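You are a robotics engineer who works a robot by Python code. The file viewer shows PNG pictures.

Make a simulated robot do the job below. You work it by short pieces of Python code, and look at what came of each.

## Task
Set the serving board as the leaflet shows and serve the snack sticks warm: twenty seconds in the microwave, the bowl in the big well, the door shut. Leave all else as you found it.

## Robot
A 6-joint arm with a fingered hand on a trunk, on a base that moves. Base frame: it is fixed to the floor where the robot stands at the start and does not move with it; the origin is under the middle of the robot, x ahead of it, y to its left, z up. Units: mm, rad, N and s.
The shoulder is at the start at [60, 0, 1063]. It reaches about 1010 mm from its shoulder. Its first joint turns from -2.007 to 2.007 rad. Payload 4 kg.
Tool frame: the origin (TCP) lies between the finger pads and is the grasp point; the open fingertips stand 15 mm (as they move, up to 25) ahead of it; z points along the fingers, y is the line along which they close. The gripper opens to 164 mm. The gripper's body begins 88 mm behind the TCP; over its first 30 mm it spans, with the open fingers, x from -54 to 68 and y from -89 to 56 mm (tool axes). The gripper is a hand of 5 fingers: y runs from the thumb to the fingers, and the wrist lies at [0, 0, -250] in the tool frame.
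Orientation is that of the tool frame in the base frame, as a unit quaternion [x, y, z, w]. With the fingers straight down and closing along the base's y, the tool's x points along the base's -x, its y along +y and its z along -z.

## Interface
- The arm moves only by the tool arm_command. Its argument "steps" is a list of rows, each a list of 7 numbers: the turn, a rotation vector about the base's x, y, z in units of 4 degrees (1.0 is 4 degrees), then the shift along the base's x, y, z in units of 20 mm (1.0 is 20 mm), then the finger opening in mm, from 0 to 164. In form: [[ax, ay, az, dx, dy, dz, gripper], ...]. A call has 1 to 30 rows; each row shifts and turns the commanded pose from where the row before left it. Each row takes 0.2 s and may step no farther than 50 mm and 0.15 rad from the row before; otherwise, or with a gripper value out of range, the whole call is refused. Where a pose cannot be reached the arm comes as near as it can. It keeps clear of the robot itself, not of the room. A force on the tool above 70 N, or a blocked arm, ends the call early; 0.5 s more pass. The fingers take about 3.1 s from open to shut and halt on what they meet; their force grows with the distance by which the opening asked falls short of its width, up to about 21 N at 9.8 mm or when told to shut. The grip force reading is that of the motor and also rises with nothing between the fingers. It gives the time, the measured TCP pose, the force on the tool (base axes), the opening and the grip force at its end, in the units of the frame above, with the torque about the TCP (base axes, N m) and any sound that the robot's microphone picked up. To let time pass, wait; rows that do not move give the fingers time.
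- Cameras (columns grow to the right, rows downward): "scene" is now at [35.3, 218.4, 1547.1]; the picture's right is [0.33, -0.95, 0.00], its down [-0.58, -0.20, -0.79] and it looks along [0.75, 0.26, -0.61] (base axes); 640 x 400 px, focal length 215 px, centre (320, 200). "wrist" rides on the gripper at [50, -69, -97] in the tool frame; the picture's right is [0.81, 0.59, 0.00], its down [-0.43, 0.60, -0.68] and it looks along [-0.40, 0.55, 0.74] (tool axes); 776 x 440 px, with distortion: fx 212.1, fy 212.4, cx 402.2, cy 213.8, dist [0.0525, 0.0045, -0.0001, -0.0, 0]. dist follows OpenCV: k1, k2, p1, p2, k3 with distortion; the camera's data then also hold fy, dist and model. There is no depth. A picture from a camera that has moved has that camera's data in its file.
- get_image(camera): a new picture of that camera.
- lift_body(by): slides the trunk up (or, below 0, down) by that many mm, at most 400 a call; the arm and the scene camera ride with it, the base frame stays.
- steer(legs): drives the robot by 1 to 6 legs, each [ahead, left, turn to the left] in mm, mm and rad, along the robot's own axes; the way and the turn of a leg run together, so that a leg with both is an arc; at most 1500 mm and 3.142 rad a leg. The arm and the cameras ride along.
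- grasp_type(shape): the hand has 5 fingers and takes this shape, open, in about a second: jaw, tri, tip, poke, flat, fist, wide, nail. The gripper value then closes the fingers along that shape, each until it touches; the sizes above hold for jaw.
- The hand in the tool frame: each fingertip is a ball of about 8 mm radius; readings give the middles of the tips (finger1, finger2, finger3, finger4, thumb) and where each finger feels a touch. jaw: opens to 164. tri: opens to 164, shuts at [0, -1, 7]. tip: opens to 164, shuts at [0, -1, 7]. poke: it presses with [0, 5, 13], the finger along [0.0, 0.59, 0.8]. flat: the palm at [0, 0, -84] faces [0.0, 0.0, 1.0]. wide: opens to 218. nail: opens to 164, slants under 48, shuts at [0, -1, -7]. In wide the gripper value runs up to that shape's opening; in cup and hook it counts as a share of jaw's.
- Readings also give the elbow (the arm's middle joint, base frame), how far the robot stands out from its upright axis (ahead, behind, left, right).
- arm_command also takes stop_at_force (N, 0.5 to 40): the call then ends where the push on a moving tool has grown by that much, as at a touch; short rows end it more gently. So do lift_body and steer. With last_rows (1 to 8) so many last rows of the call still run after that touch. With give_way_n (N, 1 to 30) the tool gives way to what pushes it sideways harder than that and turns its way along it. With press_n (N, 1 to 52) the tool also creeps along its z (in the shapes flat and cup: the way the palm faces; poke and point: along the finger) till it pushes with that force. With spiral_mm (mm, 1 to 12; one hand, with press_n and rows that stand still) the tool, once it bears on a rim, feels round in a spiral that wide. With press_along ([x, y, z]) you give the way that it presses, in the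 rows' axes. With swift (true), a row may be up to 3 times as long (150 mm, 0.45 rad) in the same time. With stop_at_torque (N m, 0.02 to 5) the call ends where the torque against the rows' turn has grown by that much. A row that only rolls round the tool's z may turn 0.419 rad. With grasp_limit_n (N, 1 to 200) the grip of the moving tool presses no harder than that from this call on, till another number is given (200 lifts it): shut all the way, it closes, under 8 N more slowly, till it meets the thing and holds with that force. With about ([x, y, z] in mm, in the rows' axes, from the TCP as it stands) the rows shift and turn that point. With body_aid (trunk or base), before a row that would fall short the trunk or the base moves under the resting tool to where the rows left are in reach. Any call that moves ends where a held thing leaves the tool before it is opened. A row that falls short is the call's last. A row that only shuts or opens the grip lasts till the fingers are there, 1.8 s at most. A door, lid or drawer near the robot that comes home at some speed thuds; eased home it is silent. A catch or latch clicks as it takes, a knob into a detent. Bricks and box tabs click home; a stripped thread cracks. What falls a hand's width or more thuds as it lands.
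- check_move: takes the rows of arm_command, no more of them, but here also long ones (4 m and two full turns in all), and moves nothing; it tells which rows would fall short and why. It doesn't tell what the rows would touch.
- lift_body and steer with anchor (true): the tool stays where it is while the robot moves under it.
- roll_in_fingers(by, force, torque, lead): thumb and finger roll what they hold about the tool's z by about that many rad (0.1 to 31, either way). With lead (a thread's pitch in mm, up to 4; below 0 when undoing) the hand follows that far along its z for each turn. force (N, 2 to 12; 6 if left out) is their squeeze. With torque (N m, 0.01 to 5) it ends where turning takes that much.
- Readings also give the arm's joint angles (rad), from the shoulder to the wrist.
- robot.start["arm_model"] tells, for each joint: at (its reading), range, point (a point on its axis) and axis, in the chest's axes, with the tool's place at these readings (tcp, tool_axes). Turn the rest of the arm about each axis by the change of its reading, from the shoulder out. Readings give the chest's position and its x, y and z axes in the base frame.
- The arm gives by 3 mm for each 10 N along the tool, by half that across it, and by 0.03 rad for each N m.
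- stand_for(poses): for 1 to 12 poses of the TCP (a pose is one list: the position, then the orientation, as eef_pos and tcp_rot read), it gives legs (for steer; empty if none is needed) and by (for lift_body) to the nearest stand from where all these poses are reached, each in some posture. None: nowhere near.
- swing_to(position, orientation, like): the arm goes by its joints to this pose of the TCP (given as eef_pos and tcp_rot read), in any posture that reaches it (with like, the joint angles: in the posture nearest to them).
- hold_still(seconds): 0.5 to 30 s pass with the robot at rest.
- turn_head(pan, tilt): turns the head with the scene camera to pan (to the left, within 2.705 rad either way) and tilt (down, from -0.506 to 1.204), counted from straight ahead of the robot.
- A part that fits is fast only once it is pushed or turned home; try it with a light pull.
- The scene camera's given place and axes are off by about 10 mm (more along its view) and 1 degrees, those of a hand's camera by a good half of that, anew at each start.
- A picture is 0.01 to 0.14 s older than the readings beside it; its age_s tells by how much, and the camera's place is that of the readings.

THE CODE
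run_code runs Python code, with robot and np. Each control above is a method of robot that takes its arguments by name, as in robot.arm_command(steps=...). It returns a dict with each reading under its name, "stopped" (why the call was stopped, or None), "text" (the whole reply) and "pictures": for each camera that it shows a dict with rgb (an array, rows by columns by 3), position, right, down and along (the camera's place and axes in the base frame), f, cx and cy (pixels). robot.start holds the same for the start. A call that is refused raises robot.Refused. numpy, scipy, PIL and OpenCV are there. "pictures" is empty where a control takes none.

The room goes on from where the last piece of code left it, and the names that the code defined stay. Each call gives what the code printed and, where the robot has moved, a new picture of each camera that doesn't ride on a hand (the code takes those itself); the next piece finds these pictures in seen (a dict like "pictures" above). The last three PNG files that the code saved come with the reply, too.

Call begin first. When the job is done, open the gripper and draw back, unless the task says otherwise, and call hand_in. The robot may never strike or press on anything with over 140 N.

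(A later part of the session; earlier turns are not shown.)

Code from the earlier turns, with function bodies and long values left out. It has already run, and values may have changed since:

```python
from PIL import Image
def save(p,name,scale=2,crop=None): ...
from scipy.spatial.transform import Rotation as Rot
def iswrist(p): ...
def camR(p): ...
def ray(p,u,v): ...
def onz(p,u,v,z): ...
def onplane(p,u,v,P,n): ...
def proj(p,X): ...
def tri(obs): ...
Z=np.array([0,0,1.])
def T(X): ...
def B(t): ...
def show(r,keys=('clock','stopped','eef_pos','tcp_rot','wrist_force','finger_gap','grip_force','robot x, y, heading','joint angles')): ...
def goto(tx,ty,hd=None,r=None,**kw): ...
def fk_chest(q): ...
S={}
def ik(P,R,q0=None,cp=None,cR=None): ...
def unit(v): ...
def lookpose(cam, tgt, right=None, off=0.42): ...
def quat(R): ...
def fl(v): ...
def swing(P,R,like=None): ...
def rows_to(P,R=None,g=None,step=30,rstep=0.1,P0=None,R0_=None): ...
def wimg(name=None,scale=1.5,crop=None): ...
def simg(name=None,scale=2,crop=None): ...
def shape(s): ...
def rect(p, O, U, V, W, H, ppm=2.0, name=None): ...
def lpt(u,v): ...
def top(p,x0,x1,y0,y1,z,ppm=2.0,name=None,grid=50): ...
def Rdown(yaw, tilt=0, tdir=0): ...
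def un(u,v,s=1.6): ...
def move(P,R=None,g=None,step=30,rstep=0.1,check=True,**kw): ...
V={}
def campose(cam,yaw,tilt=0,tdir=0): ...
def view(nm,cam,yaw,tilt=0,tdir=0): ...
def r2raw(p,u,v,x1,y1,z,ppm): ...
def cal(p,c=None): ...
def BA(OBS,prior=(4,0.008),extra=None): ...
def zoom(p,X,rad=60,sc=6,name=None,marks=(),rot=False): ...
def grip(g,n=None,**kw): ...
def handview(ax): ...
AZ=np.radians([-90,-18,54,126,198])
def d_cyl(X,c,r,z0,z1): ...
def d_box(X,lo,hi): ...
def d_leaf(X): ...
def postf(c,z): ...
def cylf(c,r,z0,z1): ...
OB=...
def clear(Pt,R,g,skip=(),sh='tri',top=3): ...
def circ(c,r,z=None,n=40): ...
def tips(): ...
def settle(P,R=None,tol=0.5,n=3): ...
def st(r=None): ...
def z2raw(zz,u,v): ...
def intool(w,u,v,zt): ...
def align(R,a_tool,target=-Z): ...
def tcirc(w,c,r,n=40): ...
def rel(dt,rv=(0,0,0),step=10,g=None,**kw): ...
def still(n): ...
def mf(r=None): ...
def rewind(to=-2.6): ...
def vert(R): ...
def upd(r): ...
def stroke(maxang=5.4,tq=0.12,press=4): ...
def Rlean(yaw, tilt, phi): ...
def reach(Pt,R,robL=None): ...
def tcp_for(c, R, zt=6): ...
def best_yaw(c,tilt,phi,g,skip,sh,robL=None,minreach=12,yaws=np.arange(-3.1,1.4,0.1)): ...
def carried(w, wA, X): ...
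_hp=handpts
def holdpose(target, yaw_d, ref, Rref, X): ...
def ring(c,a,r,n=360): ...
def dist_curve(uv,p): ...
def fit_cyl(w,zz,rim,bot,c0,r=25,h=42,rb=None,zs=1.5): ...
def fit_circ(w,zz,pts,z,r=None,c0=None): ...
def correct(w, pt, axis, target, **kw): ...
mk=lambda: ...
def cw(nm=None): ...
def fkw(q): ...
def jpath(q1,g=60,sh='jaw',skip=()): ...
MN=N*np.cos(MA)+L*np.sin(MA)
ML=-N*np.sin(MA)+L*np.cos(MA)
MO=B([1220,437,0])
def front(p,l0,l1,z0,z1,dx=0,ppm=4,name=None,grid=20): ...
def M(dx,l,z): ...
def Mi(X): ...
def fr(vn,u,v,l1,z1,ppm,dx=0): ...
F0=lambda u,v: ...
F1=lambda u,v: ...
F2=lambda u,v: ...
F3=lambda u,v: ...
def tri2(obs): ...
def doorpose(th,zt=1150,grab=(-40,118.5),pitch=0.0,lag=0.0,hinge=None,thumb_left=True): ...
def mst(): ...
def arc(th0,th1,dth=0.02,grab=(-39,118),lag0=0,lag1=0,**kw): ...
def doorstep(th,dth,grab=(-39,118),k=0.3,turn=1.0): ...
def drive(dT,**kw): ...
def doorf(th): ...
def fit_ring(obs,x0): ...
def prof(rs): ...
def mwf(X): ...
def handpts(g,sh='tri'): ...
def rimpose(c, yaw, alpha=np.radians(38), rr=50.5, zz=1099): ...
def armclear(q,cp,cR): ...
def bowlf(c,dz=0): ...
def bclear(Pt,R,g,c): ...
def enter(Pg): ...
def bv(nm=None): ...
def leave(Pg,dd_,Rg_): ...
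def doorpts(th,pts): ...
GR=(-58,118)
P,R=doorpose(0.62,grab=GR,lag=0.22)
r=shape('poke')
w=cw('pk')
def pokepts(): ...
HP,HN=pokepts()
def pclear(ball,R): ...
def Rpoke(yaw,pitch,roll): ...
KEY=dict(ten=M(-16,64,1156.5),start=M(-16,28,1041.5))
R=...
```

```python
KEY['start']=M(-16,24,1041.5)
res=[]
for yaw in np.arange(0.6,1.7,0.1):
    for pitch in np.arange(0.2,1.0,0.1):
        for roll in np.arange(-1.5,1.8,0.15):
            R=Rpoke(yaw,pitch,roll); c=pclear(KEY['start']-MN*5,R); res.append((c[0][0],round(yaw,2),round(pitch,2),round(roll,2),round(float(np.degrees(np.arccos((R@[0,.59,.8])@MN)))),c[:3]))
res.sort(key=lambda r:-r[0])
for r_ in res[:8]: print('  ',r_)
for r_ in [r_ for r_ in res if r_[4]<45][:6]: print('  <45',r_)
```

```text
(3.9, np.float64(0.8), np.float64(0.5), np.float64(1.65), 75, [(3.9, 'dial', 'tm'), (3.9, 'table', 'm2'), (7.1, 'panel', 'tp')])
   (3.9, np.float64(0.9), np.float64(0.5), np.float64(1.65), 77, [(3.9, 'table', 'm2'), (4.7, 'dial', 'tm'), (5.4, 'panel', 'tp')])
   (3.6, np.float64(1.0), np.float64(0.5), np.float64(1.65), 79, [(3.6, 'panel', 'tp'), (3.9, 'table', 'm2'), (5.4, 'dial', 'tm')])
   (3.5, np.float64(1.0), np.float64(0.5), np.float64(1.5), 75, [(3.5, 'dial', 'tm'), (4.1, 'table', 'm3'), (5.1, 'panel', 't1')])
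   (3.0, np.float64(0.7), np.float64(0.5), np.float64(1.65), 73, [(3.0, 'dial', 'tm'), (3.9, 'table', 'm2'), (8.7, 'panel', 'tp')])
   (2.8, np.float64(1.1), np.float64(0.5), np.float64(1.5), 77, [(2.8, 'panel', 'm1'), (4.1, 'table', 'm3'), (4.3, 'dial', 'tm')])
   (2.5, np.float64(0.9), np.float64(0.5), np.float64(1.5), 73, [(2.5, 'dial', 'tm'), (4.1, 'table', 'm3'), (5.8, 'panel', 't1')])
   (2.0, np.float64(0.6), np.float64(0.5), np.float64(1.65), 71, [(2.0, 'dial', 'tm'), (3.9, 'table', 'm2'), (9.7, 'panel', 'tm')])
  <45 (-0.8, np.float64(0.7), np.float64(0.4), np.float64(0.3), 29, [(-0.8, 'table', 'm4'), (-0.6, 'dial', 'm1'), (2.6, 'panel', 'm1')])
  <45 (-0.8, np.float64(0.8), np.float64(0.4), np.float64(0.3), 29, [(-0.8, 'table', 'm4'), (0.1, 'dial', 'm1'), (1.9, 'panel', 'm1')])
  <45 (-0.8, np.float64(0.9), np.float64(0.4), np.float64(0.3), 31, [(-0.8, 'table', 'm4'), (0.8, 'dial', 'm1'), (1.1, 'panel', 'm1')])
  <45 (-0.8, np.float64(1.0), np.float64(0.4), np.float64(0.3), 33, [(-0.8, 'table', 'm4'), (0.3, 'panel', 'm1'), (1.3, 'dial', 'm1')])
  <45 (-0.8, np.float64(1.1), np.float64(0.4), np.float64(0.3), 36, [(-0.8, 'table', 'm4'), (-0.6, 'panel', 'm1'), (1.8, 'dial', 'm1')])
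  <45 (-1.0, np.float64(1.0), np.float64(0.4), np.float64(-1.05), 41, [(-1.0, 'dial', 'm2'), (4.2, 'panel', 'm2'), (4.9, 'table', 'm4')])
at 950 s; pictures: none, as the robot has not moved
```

```python
HT,HTN=_hp(24,'tri'); HT=HT.copy()
def fclear(ball,R,fi):
    e=np.array([np.cos(AZ[fi]),np.sin(AZ[fi]),0]); tip=e*117+[0,0,-9]
    k=np.linalg.norm(HT[:,:3]-tip,axis=1)>14
    H=HT[k]; nm=[n for n,kk in zip(HTN,k) if kk]
    X=ball+(H[:,:3]-tip)@R.T; Y=np.c_[(X-MO)@MN,(X-MO)@ML,X[:,2]]; o=[]
    for kk,d in dict(table=Y[:,2]-996,panel=d_box(Y,[-11,0,1005],[300,510,1284]),handle=d_box(Y,[-53,104,1015],[0,133,1280]),dial=d_cyl(Y[:,[1,2,0]],[46,1086],21,-38,0)).items():
        d=d-H[:,3]; o.append((round(float(d.min()),1),kk,nm[d.argmin()]))
    return sorted(o)
def Rfinger(fi,yaw,pitch,roll=0):
    e=np.array([np.cos(AZ[fi]),np.sin(AZ[fi]),0]); u=unit(e*75+[0,0,73]); t=np.cross([0,0,1.],e); F=np.array([u,t,np.cross(u,t)]).T
    h=MN*np.cos(yaw)+ML*np.sin(yaw); uw=h*np.cos(pitch)-Z*np.sin(pitch); tw=np.cross(-Z,h)
    W=np.array([uw,tw,np.cross(uw,tw)]).T
    return Rot.from_rotvec(uw*roll).as_matrix()@W@F.T
KEY['start']=M(-16,25,1041.5)
for fi in (4,1):
  for yaw in (0,0.25,0.5):
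    for pitch in (0.55,0.65,0.78):
        R=Rfinger(fi,yaw,pitch); print(fi,yaw,pitch,T(R[:,2]).round(2),fclear(KEY['start']-MN*5,R,fi))
```

```text
4 0 0.55 [ 0.22  0.01 -0.98] [(-11.1, 'table', 'f1'), (7.1, 'dial', 'f4'), (22.3, 'panel', 'f4'), (69.0, 'handle', 'f4')]
4 0 0.65 [ 0.12  0.01 -0.99] [(5.0, 'dial', 'f4'), (5.5, 'table', 't2'), (20.8, 'panel', 'f4'), (66.7, 'handle', 'palm')]
4 0 0.78 [-0.01 -0.   -1.  ] [(2.4, 'dial', 'f4'), (18.6, 'panel', 'f4'), (22.4, 'table', 't0'), (58.6, 'handle', 'palm')]
4 0.25 0.55 [ 0.21  0.06 -0.98] [(-11.1, 'table', 'f1'), (10.2, 'dial', 'f4'), (21.6, 'panel', 'f4'), (74.5, 'handle', 'f4')]
4 0.25 0.65 [ 0.12  0.04 -0.99] [(5.5, 'table', 't2'), (8.1, 'dial', 'f4'), (20.2, 'panel', 'f4'), (74.2, 'handle', 'f4')]
4 0.25 0.78 [-0.01 -0.   -1.  ] [(5.4, 'dial', 'f4'), (18.0, 'panel', 'f4'), (22.4, 'table', 't0'), (73.6, 'handle', 'f4')]
4 0.5 0.55 [ 0.19  0.11 -0.98] [(-11.1, 'table', 'f1'), (13.4, 'dial', 'f4'), (19.6, 'panel', 'f4'), (79.7, 'handle', 'f4')]
4 0.5 0.65 [ 0.1   0.06 -0.99] [(5.5, 'table', 't2'), (11.3, 'dial', 'f4'), (18.3, 'panel', 'f4'), (79.0, 'handle', 'f4')]
4 0.5 0.78 [-0.01 -0.   -1.  ] [(8.7, 'dial', 'f4'), (16.3, 'panel', 'f4'), (22.4, 'table', 't0'), (77.9, 'handle', 'f4')]
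1 0 0.55 [ 0.22  0.01 -0.98] [(-11.1, 'table', 'f4'), (7.1, 'dial', 'f1'), (10.3, 'handle', 'cam'), (22.3, 'panel', 'f1')]
1 0 0.65 [ 0.12  0.01 -0.99] [(4.4, 'handle', 'cam'), (5.0, 'dial', 'f1'), (5.5, 'table', 't3'), (20.8, 'panel', 'f1')]
1 0 0.78 [-0.01 -0.   -1.  ] [(-0.7, 'handle', 'cam'), (2.4, 'dial', 'f1'), (18.6, 'panel', 'f1'), (22.4, 'table', 't0')]
1 0.25 0.55 [ 0.21  0.06 -0.98] [(-11.1, 'table', 'f4'), (10.2, 'dial', 'f1'), (21.6, 'panel', 'f1'), (30.3, 'handle', 'cam')]
1 0.25 0.65 [ 0.12  0.04 -0.99] [(5.5, 'table', 't3'), (8.1, 'dial', 'f1'), (20.2, 'panel', 'f1'), (23.1, 'handle', 'cam')]
1 0.25 0.78 [-0.01 -0.   -1.  ] [(5.4, 'dial', 'f1'), (14.2, 'handle', 'cam'), (18.0, 'panel', 'f1'), (22.4, 'table', 't0')]
1 0.5 0.55 [ 0.19  0.11 -0.98] [(-11.1, 'table', 'f4'), (13.4, 'dial', 'f1'), (19.6, 'panel', 'f1'), (49.6, 'handle', 'cam')]
1 0.5 0.65 [ 0.1   0.06 -0.99] [(5.5, 'table', 't3'), (11.3, 'dial', 'f1'), (18.3, 'panel', 'f1'), (41.7, 'handle', 'cam')]
1 0.5 0.78 [-0.01 -0.   -1.  ] [(8.7, 'dial', 'f1'), (16.3, 'panel', 'f1'), (22.4, 'table', 't0'), (31.2, 'handle', 'cam')]
at 950 s; pictures: none, as the robot has not moved
```

```python
shape('fist'); move(S['p']-MN*60+Z*40)
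r=upd(robot.lift_body(by=250)); st()
r=upd(goto(290,380)); st(); print(T(S['cp']))
RF=Rfinger(4,0.35,0.73); P1=B([900,400,1300]); q1,e=ik(P1,RF,[0,0.5,0,1.5,0,1.2,-2.2]); print(S['q'],q1,e,jpath(q1,10))
show(swing(P1,RF,q1))
r=upd(goto(480,380)); st(); print(T(S['cp']))
shape('tri'); grip(20); upd(robot.hold_still(seconds=1)); print(S['r']['fingertips'])
robot.turn_head(pan=-0.1,tilt=0.7)
```

```text
T [1014.6  543.9 1437.8] F [ 0.   0.1 -0.2] tq [0.0, -0.01, -0.01] gap 0.0 gf 0.1 stop None {}
T [1017.3  176.1 1438. ] F [-1.1 -0.1  0.1] tq [0.02, 0.01, -0.01] gap 0.0 gf 0.1 stop None {}
[ 292.684  377.219 1351.7  ]
[ 0.494  0.297  0.     1.998 -0.754 -0.883  2.114] [-0.029  0.334  0.     1.64   0.016  1.128 -2.252] 1.6320875600220118e-13 (231.2, 'mw', 'p3')
{'clock': 967.9, 'stopped': None, 'eef_pos': [737.1, 650.8, 1299.0], 'tcp_rot': [-0.486, 0.874, 0.005, 0.019], 'wrist_force': [-0.6, -1.7, -0.1], 'finger_gap': 0.0, 'grip_force': 0.1, 'robot x, y, heading': [166.6, 451.3, 0.31], 'joint angles': [-0.026, 0.326, 0.0, 1.648, 0.017, 1.129, -2.257]}
 T [ 898.511  399.417 1299.   ]
T [1082.2  399.2 1301. ] F [ 0.3 -0.8 -0.5] tq [0.0, 0.0, 0.01] gap 0.0 gf 0.1 stop None {}
[ 478.447  378.18  1352.   ]
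[[113.1, -36.0, -10.5], [10.8, 14.6, 6.0], [-10.7, 14.0, 7.5], [-113.0, -37.0, -11.6], [0.1, -18.7, 6.6]]
at 978 s; pictures: scene
```

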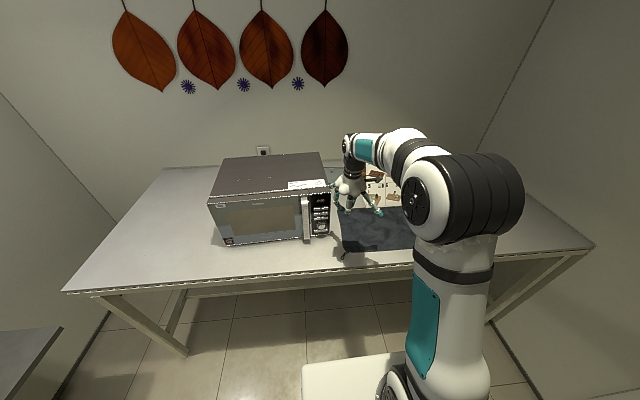

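```python
F4=np.array([-113,-36.7,-11.2])
def fpose(k,gap): return KEY[k]-MN*(8+gap)-RF@F4
move(S['p']-MN*60)
P=fpose('ten',60); move(np.array([P[0],P[1],S['p'][2]]),RF); move(P,RF,step=20); move(fpose('ten',15),RF,step=10,stop_at_force=3); mst()
w=cw('k1'); print(Mi(tips()[3]))
def keyrect(l,z): return np.array([M(-16,l+a,z+b) for a in np.linspace(-16,16,9) for b in (-7,7)])
zoom(w,KEY['ten'],70,6,'a.png',[keyrect(63,1156.5),keyrect(28,1156.5),keyrect(63,1127.5),tips()[3]]); p=simg(); zoom(p,KEY['ten'],45,10,'b.png');
```

```text
M [-149.6   24.3 1140.4] F [-0.6 -0.2  0.5] tq [-0.03, 0.04, 0.02] gap 20.0 0.1 None None
[ -38.449   64.534 1157.669]
at 985 s; pictures: scene, a.png, b.png
```

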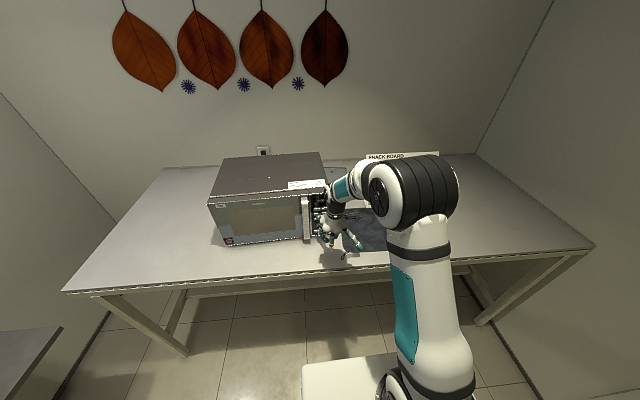

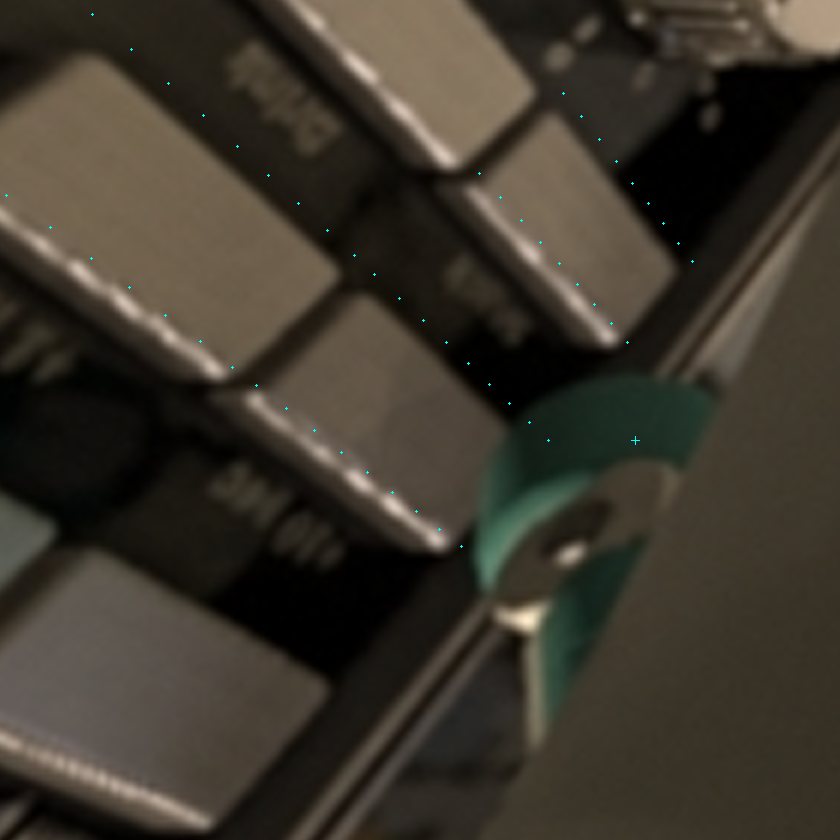

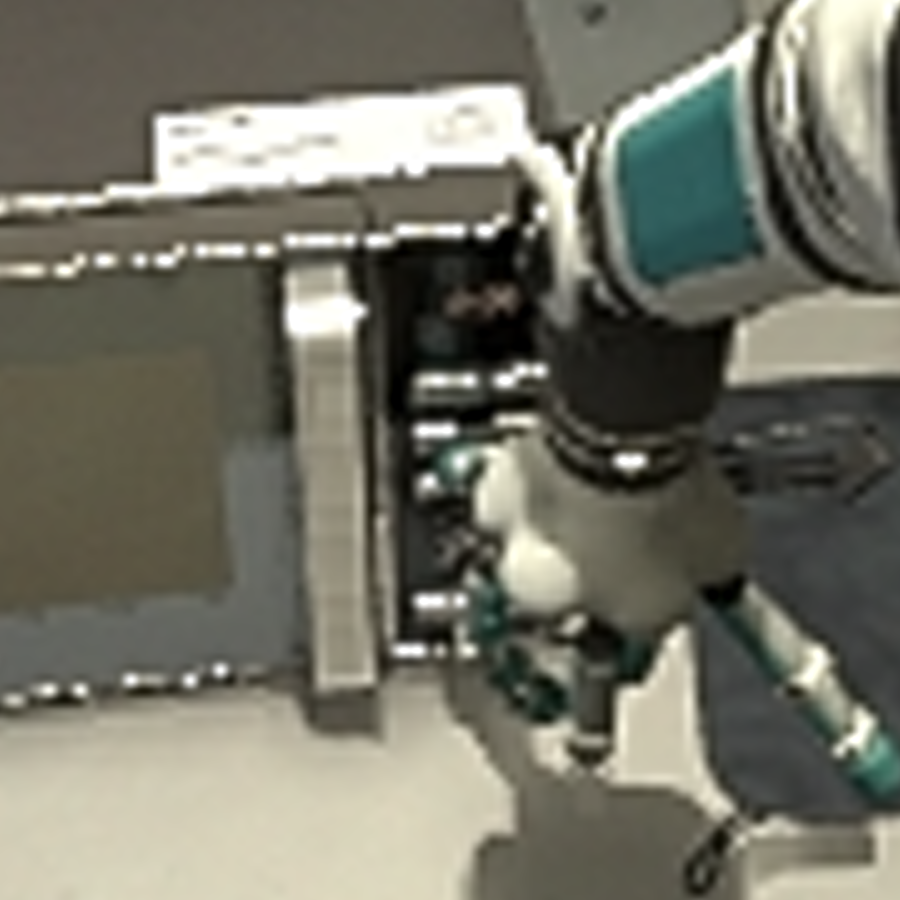

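```python
def press(depth=24,F=5,back=12):
    d=MN*2/20; b=-MN*back/2/20
    rows=[fl([0,0,0,*d,S['g']])]*int(depth/2)+[fl([0,0,0,*b,S['g']])]*2
    r=upd(robot.arm_command(steps=rows,stop_at_force=F,last_rows=2)); mst(); print(Mi(tips()[3]),r['fingertips'][3]); return r
def disp(name=None):
    w=cw(); im=front(w,0,100,1210,1270,-10,5,None,grid=0); return w,im
rel([0,0,0.8])
r=press()
w,im=disp(); save(w,'a.png',1.5); Image.fromarray(im).save('b.png')
```

```text
>> 988.6 {'a touch in row 13; it went on from row 14': '', 'heard': 'click'}
M [-134.4   22.3 1140.7] F [-2.   0.1  0.9] tq [-0.04, 0.03, 0.04] gap 20.0 0.1 [None, None, None, [-121.0, -45.3, -11.3], None] None
[ -22.27    63.441 1158.925] [-114.2, -37.5, -12.3]
at 989 s; pictures: scene, a.png, b.png
```

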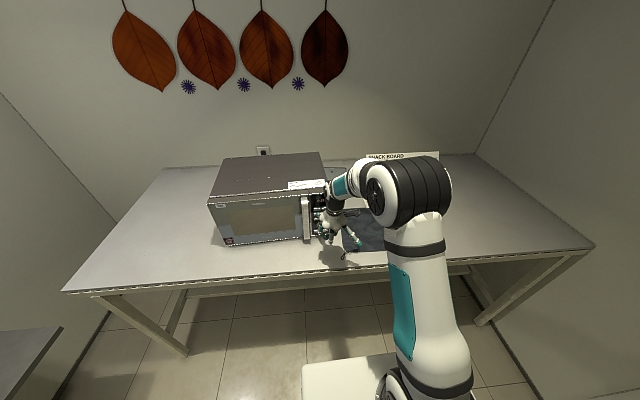

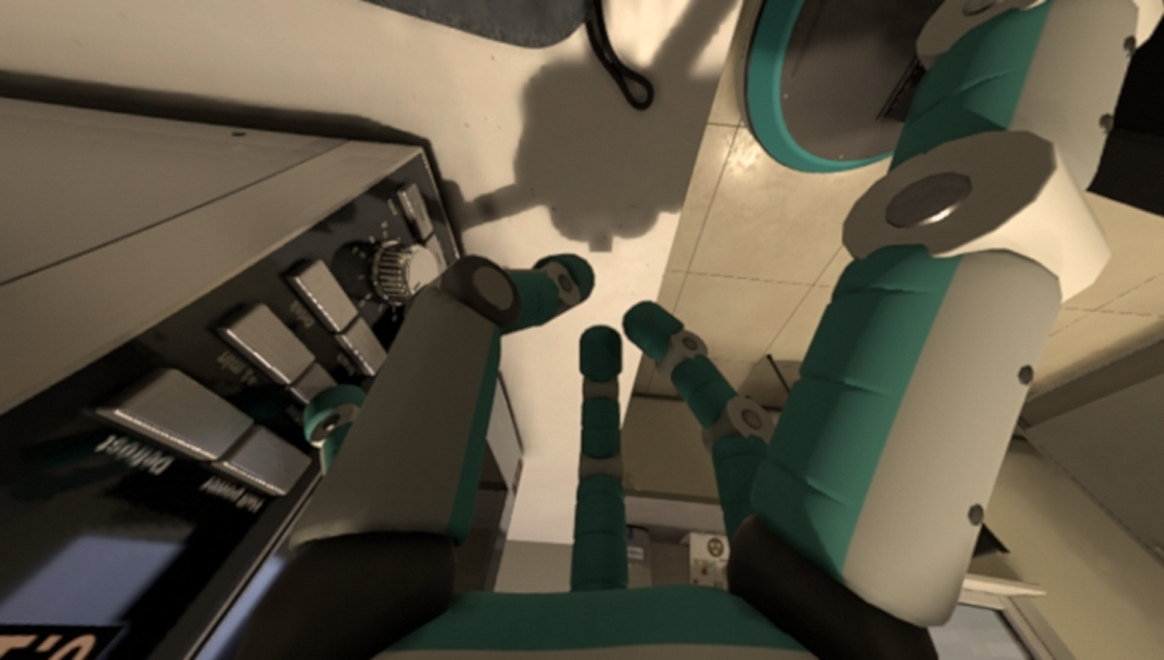

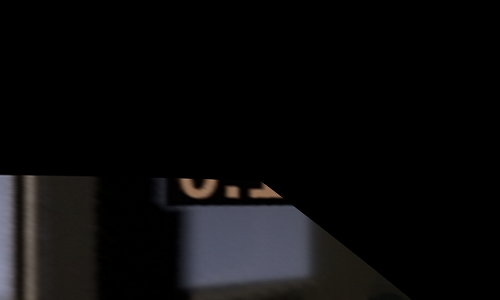

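```python
rel(T(MN)*-18,step=9); mst()
rel(T(-MN*15+Z*70),step=20)
w,im=disp(); Image.fromarray(im).save('b.png')
```

```text
M [-151.6   24.4 1142.5] F [-0.8  0.4  1.1] tq [0.0, -0.04, -0.01] gap 20.0 0.1 None None
at 992 s; pictures: scene, b.png
```

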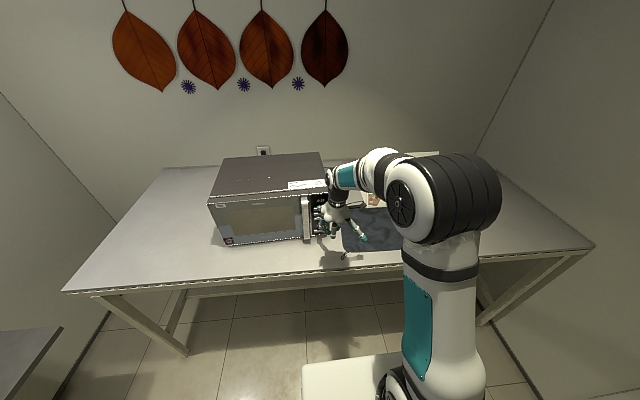

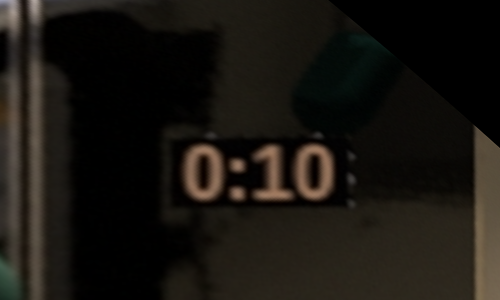

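```python
def press(depth=26,F=5):
    d=MN*2/20; b=-MN*6/20
    rows=[fl([0,0,0,*d,S['g']])]*int(depth/2)+still(1)+[fl([0,0,0,*b,S['g']])]*4
    r=upd(robot.arm_command(steps=rows,stop_at_force=F,last_rows=4)); mst(); print(Mi(tips()[3])); return r
move(fpose('ten',15)+Z*0.8,RF,step=15); mst()
r=press(24)
rel(T(-MN*12+Z*70),step=20)
w,im=disp(); Image.fromarray(im).save('b.png')
```

```text
M [-150.    22.4 1140.1] F [-0.4 -0.1  0.3] tq [0.0, 0.0, 0.02] gap 20.0 0.2 None None
   >> 997.9 {'a touch in row 13; it went on from row 14': '', 'heard': 'click'}
M [-150.8   21.3 1138.8] F [-0.1 -0.9  0.5] tq [-0.01, -0.01, 0.03] gap 20.0 0.1 None None
[ -40.714   62.396 1154.623]
at 1000 s; pictures: scene, b.png
```

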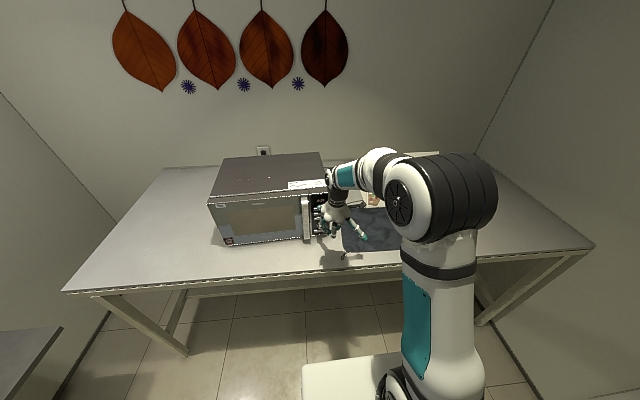

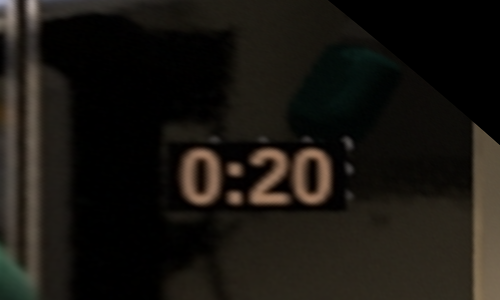

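```python
P=fpose('start',50); move(np.array([P[0],P[1],1180]),RF,step=20); move(P+Z*1,RF,step=12,stop_at_force=3); mst()
move(fpose('start',15)+Z*1,RF,step=6,stop_at_force=3); mst(); print(Mi(tips()[3]))
w=cw('k2'); zoom(w,KEY['start'],90,5,'a.png',[keyrect(28,1041.5),keyrect(63,1041.5),tips()[3]]); p=simg(); zoom(p,KEY['start'],45,10,'b.png');
```

```text
M [-185.5  -14.8 1026.1] F [-1.5 -0.3 -1. ] tq [-0.04, -0.01, 0.02] gap 20.0 0.1 None None
M [-148.1  -15.4 1026.5] F [ 0.5  0.  -0.5] tq [0.01, -0.03, 0.04] gap 20.0 0.1 None None
[ -37.482   24.797 1041.312]
at 1010 s; pictures: scene, a.png, b.png
```

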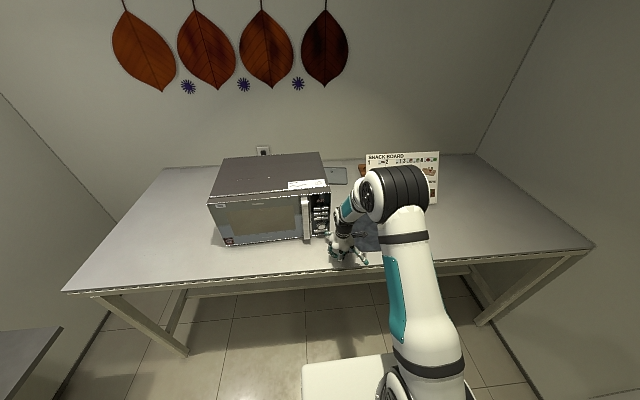

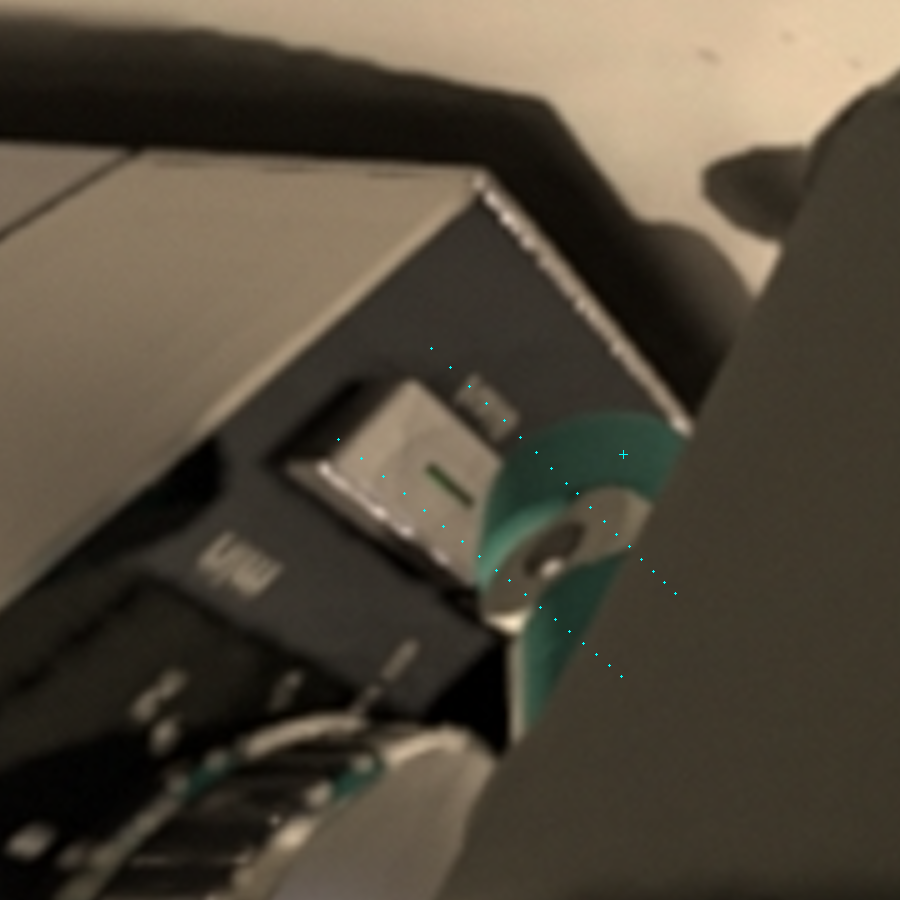

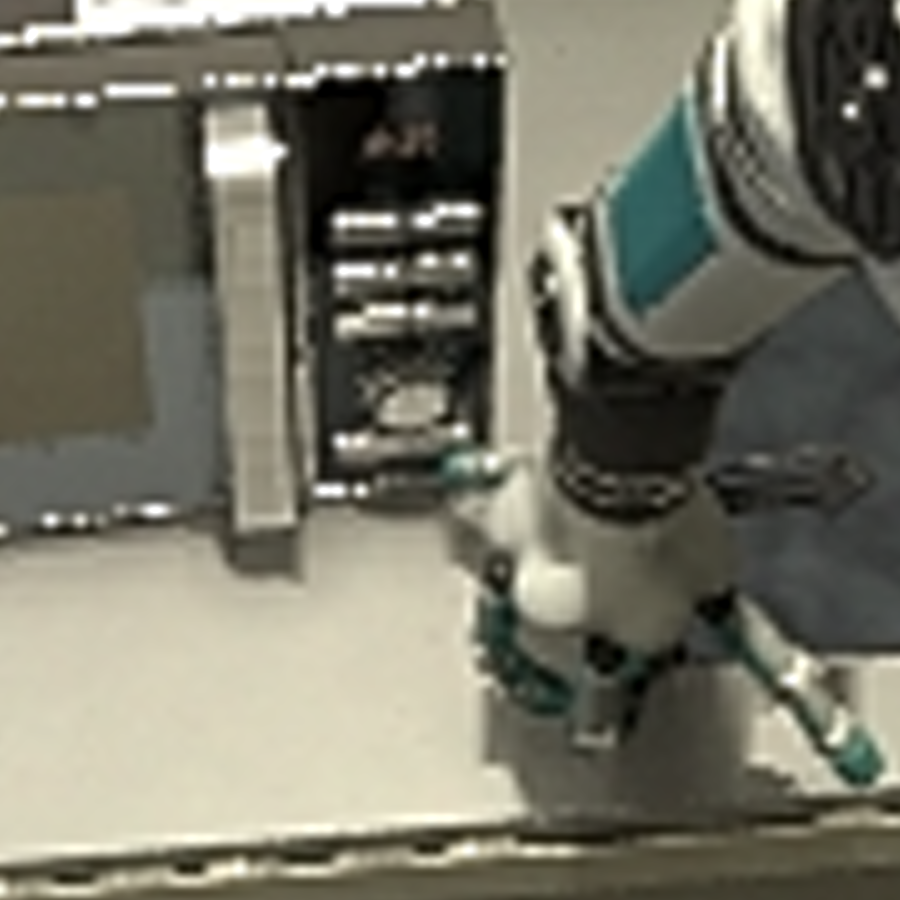

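```python
_,zz=zoom(w,KEY['start'],90,5)
X,e=tri([F0(1131,580),F3(858,617),(w,*z2raw(zz,450,486))]); print(Mi(X),e)
_,zk=zoom(cal(V['k1']),KEY['ten'],70,6)
X2,e=tri([F0(1050.5,315),F1(477,498),F2(303,538),(cal(V['k1']),*z2raw(zk,395,410))]); print(Mi(X2),e)
```

```text
[ -16.261   28.438 1043.97 ] [1.2, 0.5, 0.7]
[ -13.379   63.278 1156.372] [0.7, 0.8, 0.8, 0.6]
at 1010 s; pictures: none, as the robot has not moved
```

```python
rel([0,0.5,0.8])
r=press(26); t0=r['clock']
rel(T(MN)*-30,step=15); rel([0,0,185],step=35)
ims=[]
for i in range(3):
    w,im=disp(); ims.append(im); print(S['r']['clock']-t0)
    upd(robot.hold_still(seconds=2))
Image.fromarray(np.hstack(ims)).save('b.png'); simg('a.png',5,(195,140,355,260));
```

```text
>> 1014.6 {'a touch in row 14; it went on from row 15': '', 'heard': 'click'}
M [-151.6  -15.9 1028.4] F [-0.4 -0.1 -0.3] tq [0.04, 0.02, -0.01] gap 20.0 0.1 None None
[ -41.36    25.047 1043.903]
4.600000000000023
8.699999999999932
12.699999999999932
at 1032 s; pictures: scene, b.png, a.png
```

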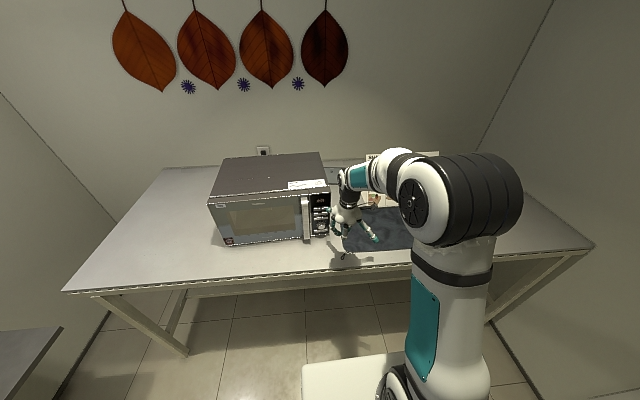

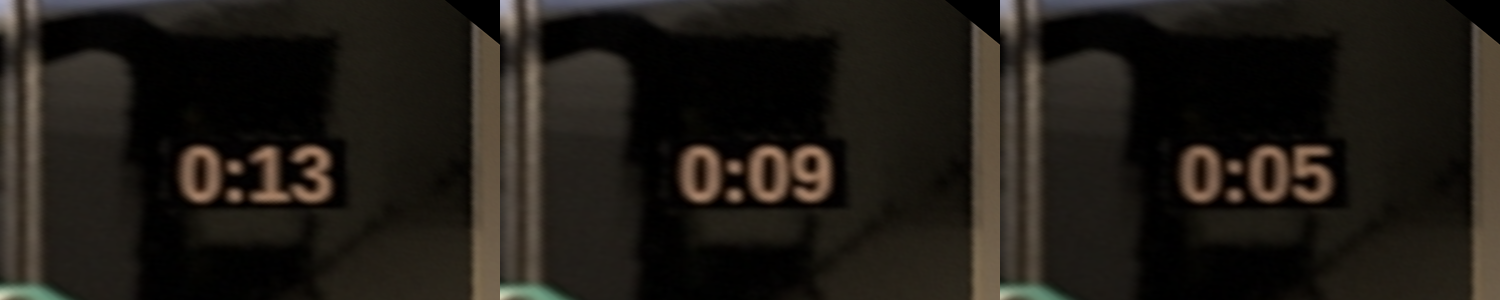

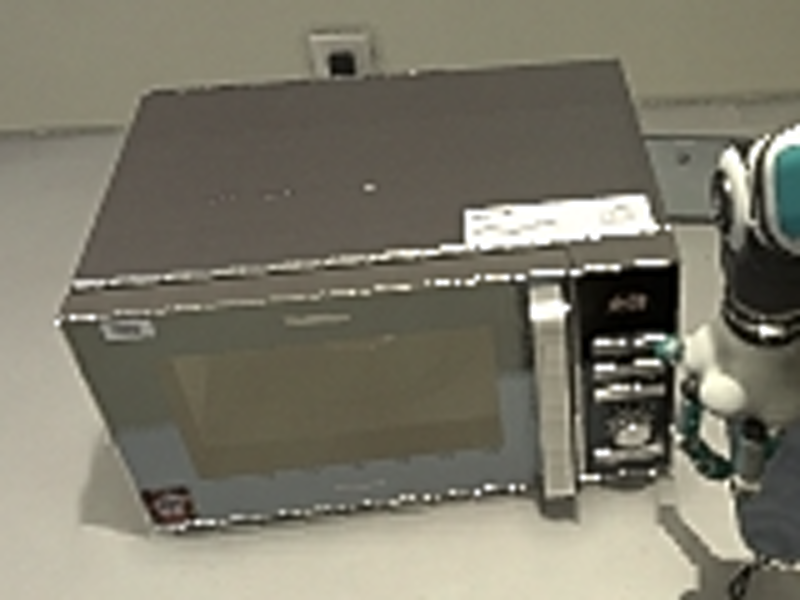

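```python
r=robot.hold_still(seconds=4)
print(r['text'])
w,im=disp()
import inspect
```

```text
clock: 1036.4
eef_pos: [868.9, 706.1, 1213.0]
tcp_rot: [-0.488, 0.872, 0.001, 0.019]
wrist_force: [-0.1, 0.4, -0.3]
mean force: [-0.01, -0.02, 0.05]
ft_torque: [0.0, 0.0, -0.01]
finger_gap: 20.0
grip_force: 0.0
shape: tri
fingertips: [[113.3, -37.0, -11.5], [10.8, 14.6, 6.0], [-10.7, 14.0, 7.5], [-112.2, -35.8, -9.3], [0.1, -18.7, 6.6]]
joint angles: [-0.063, 0.318, 0.0, 1.894, 0.012, 0.89, -2.227]
elbow: [536.3, 572.0, 1674.8]
trunk travel left (down, up): [-879.0, 111.0]
robot x, y, heading: [337.4, 502.1, 0.308]
stands out: [686.0, 329.0, 313.0, 315.0]
chest position: [341.6, 502.9, 1351.0]
chest axes: [[0.9524, 0.3049, -0.0014], [-0.3049, 0.9524, -0.001], [0.001, 0.0013, 1.0]]
head pan, tilt: [-0.098, 0.7]
at 1037 s; pictures: scene
```

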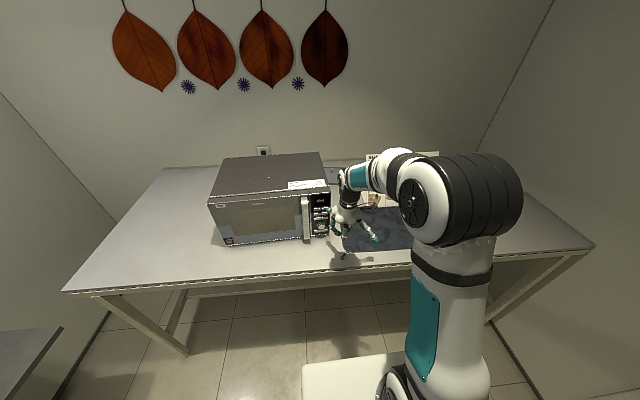

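```python
w,im=disp()
print(type(im))
from PIL import Image
im2=front(w,0,110,1030,1280,-10,3,'/tmp/panel.png',grid=0)
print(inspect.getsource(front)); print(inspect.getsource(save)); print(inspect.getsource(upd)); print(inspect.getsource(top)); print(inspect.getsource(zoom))
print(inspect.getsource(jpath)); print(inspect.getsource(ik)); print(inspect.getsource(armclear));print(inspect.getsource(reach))
print(S['r'].keys())
```

```text
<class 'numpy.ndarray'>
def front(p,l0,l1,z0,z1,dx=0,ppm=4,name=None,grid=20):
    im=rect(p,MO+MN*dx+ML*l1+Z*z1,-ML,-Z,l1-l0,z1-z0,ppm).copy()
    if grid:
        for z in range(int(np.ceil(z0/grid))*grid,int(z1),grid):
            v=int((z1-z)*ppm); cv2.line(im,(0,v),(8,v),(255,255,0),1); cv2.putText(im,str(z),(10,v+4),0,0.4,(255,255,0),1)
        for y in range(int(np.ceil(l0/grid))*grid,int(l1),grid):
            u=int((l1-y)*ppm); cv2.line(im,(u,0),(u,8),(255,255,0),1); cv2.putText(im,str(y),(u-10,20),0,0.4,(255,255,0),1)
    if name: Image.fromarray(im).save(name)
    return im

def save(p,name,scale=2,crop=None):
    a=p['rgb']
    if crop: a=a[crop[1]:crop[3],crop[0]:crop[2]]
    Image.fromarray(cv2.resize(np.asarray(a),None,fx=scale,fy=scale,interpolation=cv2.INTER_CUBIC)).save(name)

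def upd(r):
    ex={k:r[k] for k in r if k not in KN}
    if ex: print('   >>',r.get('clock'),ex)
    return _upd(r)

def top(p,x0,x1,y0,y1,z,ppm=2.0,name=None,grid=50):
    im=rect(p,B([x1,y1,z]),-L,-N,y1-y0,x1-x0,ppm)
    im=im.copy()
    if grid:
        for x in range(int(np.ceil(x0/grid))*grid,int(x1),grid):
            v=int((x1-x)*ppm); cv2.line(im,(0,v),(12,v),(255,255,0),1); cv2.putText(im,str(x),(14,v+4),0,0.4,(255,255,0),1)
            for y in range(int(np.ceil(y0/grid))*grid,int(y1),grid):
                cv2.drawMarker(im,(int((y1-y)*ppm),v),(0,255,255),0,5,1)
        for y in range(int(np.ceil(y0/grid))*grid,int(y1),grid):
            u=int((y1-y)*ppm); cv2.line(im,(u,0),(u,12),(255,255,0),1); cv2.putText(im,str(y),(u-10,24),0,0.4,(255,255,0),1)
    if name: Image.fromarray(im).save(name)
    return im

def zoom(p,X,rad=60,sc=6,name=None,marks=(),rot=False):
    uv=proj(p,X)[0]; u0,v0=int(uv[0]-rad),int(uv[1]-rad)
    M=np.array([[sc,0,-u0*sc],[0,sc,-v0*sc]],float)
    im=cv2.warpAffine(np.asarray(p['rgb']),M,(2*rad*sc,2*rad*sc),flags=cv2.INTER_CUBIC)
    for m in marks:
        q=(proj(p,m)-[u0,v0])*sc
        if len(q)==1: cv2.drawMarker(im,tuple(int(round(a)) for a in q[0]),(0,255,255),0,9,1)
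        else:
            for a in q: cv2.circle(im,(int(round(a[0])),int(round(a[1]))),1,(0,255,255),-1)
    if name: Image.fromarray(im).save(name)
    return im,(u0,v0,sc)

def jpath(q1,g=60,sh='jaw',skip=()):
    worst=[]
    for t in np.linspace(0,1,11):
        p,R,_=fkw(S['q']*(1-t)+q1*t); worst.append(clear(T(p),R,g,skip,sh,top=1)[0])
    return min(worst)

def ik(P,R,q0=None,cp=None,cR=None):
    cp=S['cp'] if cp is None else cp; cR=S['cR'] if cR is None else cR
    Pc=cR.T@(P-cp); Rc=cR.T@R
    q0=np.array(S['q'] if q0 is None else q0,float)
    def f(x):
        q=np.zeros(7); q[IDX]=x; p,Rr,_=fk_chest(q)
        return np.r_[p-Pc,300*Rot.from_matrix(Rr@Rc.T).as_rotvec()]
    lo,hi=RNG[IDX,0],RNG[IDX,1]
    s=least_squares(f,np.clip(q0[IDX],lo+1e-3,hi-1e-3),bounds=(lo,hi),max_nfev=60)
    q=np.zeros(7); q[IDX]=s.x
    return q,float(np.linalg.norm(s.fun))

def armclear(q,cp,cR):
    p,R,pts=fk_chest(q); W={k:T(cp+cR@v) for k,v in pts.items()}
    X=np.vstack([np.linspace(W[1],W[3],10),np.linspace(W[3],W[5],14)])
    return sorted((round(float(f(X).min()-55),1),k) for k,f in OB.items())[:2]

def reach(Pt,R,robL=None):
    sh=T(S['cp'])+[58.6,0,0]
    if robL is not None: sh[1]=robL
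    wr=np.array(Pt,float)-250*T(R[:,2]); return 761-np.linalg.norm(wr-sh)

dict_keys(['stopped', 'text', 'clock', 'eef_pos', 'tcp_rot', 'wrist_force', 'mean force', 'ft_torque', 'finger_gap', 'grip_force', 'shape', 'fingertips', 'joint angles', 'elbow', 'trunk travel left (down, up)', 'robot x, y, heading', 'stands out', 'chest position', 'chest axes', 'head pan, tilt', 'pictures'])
at 1038 s; pictures: scene, panel.png
```

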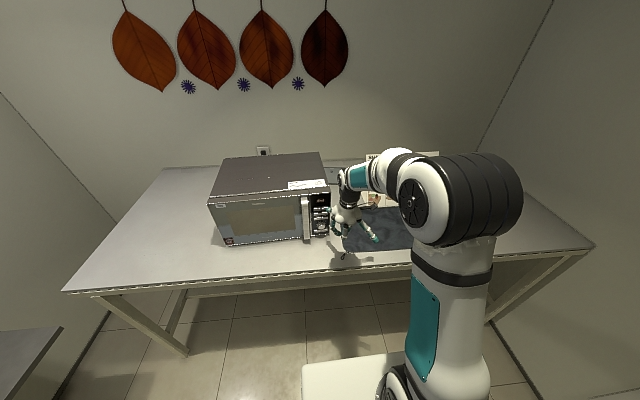

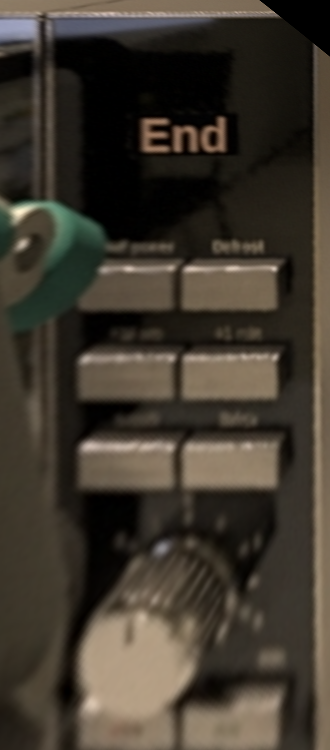

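```python
upd(r); print(T(S['p']))
upd(goto(275,890)); print(T(S['p']),S['cp'],S['r']['robot x, y, heading'])
upd(robot.lift_body(by=float(1100-S['cp'][2]))); print(T(S['p']),S['cp'])
OB['door']=doorf(0)
P,R=doorpose(0); P1=P-MN*130
q1,e=ik(P1,R,[0.5,0.7,0,1.4,-0.8,-0.7,2.3]); print(q1.round(2),e,jpath(q1,20,'tri'),S['q'].round(2))
print(S['r']['clock'])
```

```text
[1040.835  412.587 1213.   ]
[ 842.41   931.523 1211.7  ] [  -2.   937.  1351.1] [-6.0, 938.2, 0.311]
[841.968 931.452 961.9  ] [  -1.1  938.5 1101. ]
[ 0.68  0.62  0.    1.61 -0.96 -0.93  2.28] 6.502375098046949e-13 (-21.1, 'table', 'f1g') [-0.06  0.32  0.    1.9   0.01  0.89 -2.23]
1045.7
at 1046 s; pictures: scene
```

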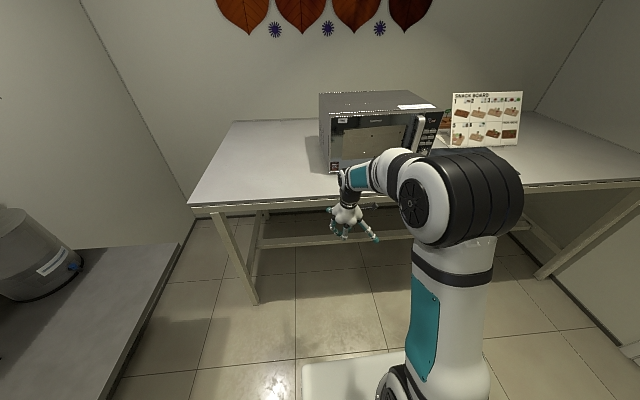

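```python
move(B([800,850,1180]),step=45)
j=jpath(q1,20,'tri'); print(j,S['q'].round(2))
if j[0]>30:
    swing(P1,R,q1); print(S['q'].round(2),Mi(S['p']))
    grip(56)
    w=cw(); save(w,'/tmp/w.png',1.5)
    print(S['r']['clock'])
```

```text
(34.0, 'table', 'f4') [ 0.12  0.02  0.    1.7   0.02  1.38 -2.4 ]
[ 0.68  0.61  0.    1.61 -0.96 -0.93  2.27] [-170.24   117.511 1148.6  ]
1057.1
at 1057 s; pictures: scene, w.png
```

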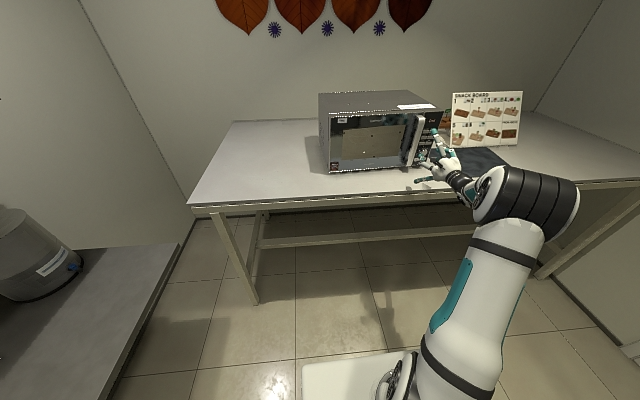

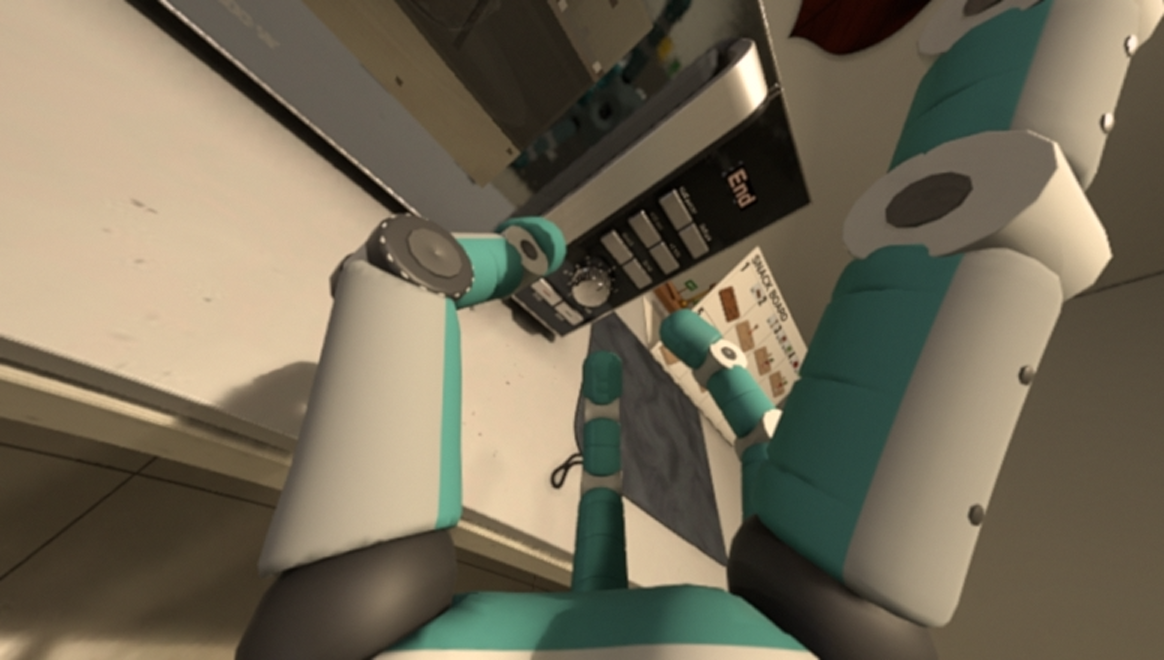

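```python
P,R=doorpose(0,grab=(-39,118))
r=move(P-MN*40,R,step=30); mst()
r=move(P,R,step=8,stop_at_force=4); mst()
if not r['stopped']:
    grip(0,grasp_limit_n=8); mst(); print(S['r']['finger_gap'],S['r']['grip_force'])
    grip(0,n=0,grasp_limit_n=200); mst(); print(S['r']['finger_gap'],S['r']['grip_force'])
    print(S['r']['text'])
```

```text
M [ -79.5  117.7 1152.4] F [0.2 1.1 0.6] tq [0.0, 0.04, 0.02] gap 55.5 0.1 None None
M [ -37.8  119.2 1148.1] F [-0.3 -0.5 -0.2] tq [0.02, -0.01, 0.03] gap 55.5 0.1 None None
M [ -36.5  119.9 1148.1] F [ 1.1 -0.2 -0.1] tq [-0.01, 0.01, 0.02] gap 21.0 8.1 [None, [14.0, 16.8, -4.6], [-14.4, 17.7, -5.5], None, [-0.1, -14.5, -4.3]] None
21.0 8.1
M [ -36.1  121.7 1149. ] F [ 5.4 -0.4  0.1] tq [-0.01, 0.0, 0.06] gap 19.5 20.4 [None, [14.0, 17.8, -6.8], [-13.8, 18.1, -6.4], None, [-0.3, -12.9, -7.1]] None
19.5 20.4
clock: 1063.7
eef_pos: [956.7, 885.0, 1149.0]
tcp_rot: [0.695, 0.125, 0.697, -0.125]
wrist_force: [6.6, 2.0, 0.2]
mean force: [5.25, 1.46, 0.1]
ft_torque: [-0.01, 0.0, 0.06]
finger_gap: 19.5
grip_force: 20.4
shape: tri
fingertips: [[95.1, -30.6, 2.0], [8.8, 12.2, 3.5], [-7.6, 13.4, 4.3], [-93.3, -29.8, 2.4], [0.5, -11.5, 4.8]]
touch: [-, [14.0, 17.8, -6.8], [-13.8, 18.1, -6.4], -, [-0.3, -12.9, -7.1]]
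joint angles: [0.546, 0.906, 0.0, 1.103, -0.998, -0.721, 2.433]
elbow: [345.1, 884.9, 1287.2]
joints allow a turn about the tool's z of: [0.524, -5.411]
trunk travel left (down, up): [-628.0, 362.0]
robot x, y, heading: [-5.9, 938.3, 0.311]
stands out: [914.0, 329.0, 309.0, 418.0]
chest position: [0.1, 937.3, 1099.5]
chest axes: [[0.9512, 0.3086, -0.0031], [-0.3086, 0.9512, 0.0005], [0.0031, 0.0005, 1.0]]
head pan, tilt: [-0.098, 0.7]
at 1064 s; pictures: scene
```

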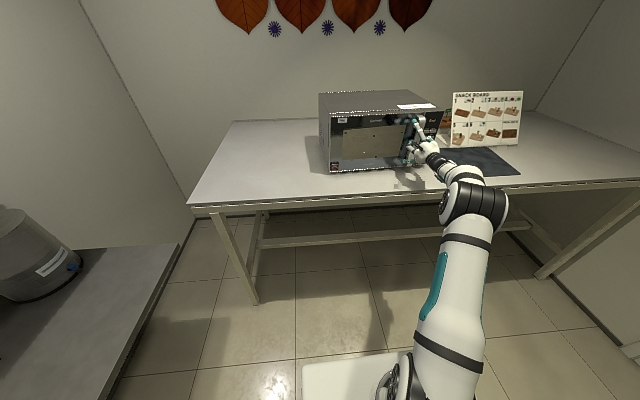

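```python
r=arc(0,0.12,0.008); mst(); print(r['stopped'])
r=upd(robot.arm_command(steps=still(2))); mst()
th=0.12
if S['r']['finger_gap']>15:
    for i in range(4):
        th,f=doorstep(th,0.085)
        if f>15 or S['r']['finger_gap']<15: break
```

```text
M [ -83.2  133.4 1147.6] F [ 2.   3.1 -0.2] tq [0.0, -0.04, -0.06] gap 16.7 21.3 [None, [17.9, 18.1, -15.7], [-18.2, 17.2, -16.1], None, [-0.1, -11.3, -13.3]] None
None
M [ -83.   133.4 1147.7] F [1.5 3.7 0.3] tq [-0.02, -0.04, -0.07] gap 16.4 21.2 [None, [17.7, 18.2, -15.1], [-17.8, 17.0, -16.0], None, [-0.3, -12.1, -12.1]] None
0.21 [-115.7  144.4 1149.5] Fn,Fr 0.8 4.0 tz -0.08 15.5 [-0.53 -0.72  1.98] None
0.29 [-146.9  159.9 1148.2] Fn,Fr -0.1 2.2 tz -0.03 13.1 [-0.34 -0.74  1.82] None
at 1071 s; pictures: scene
```

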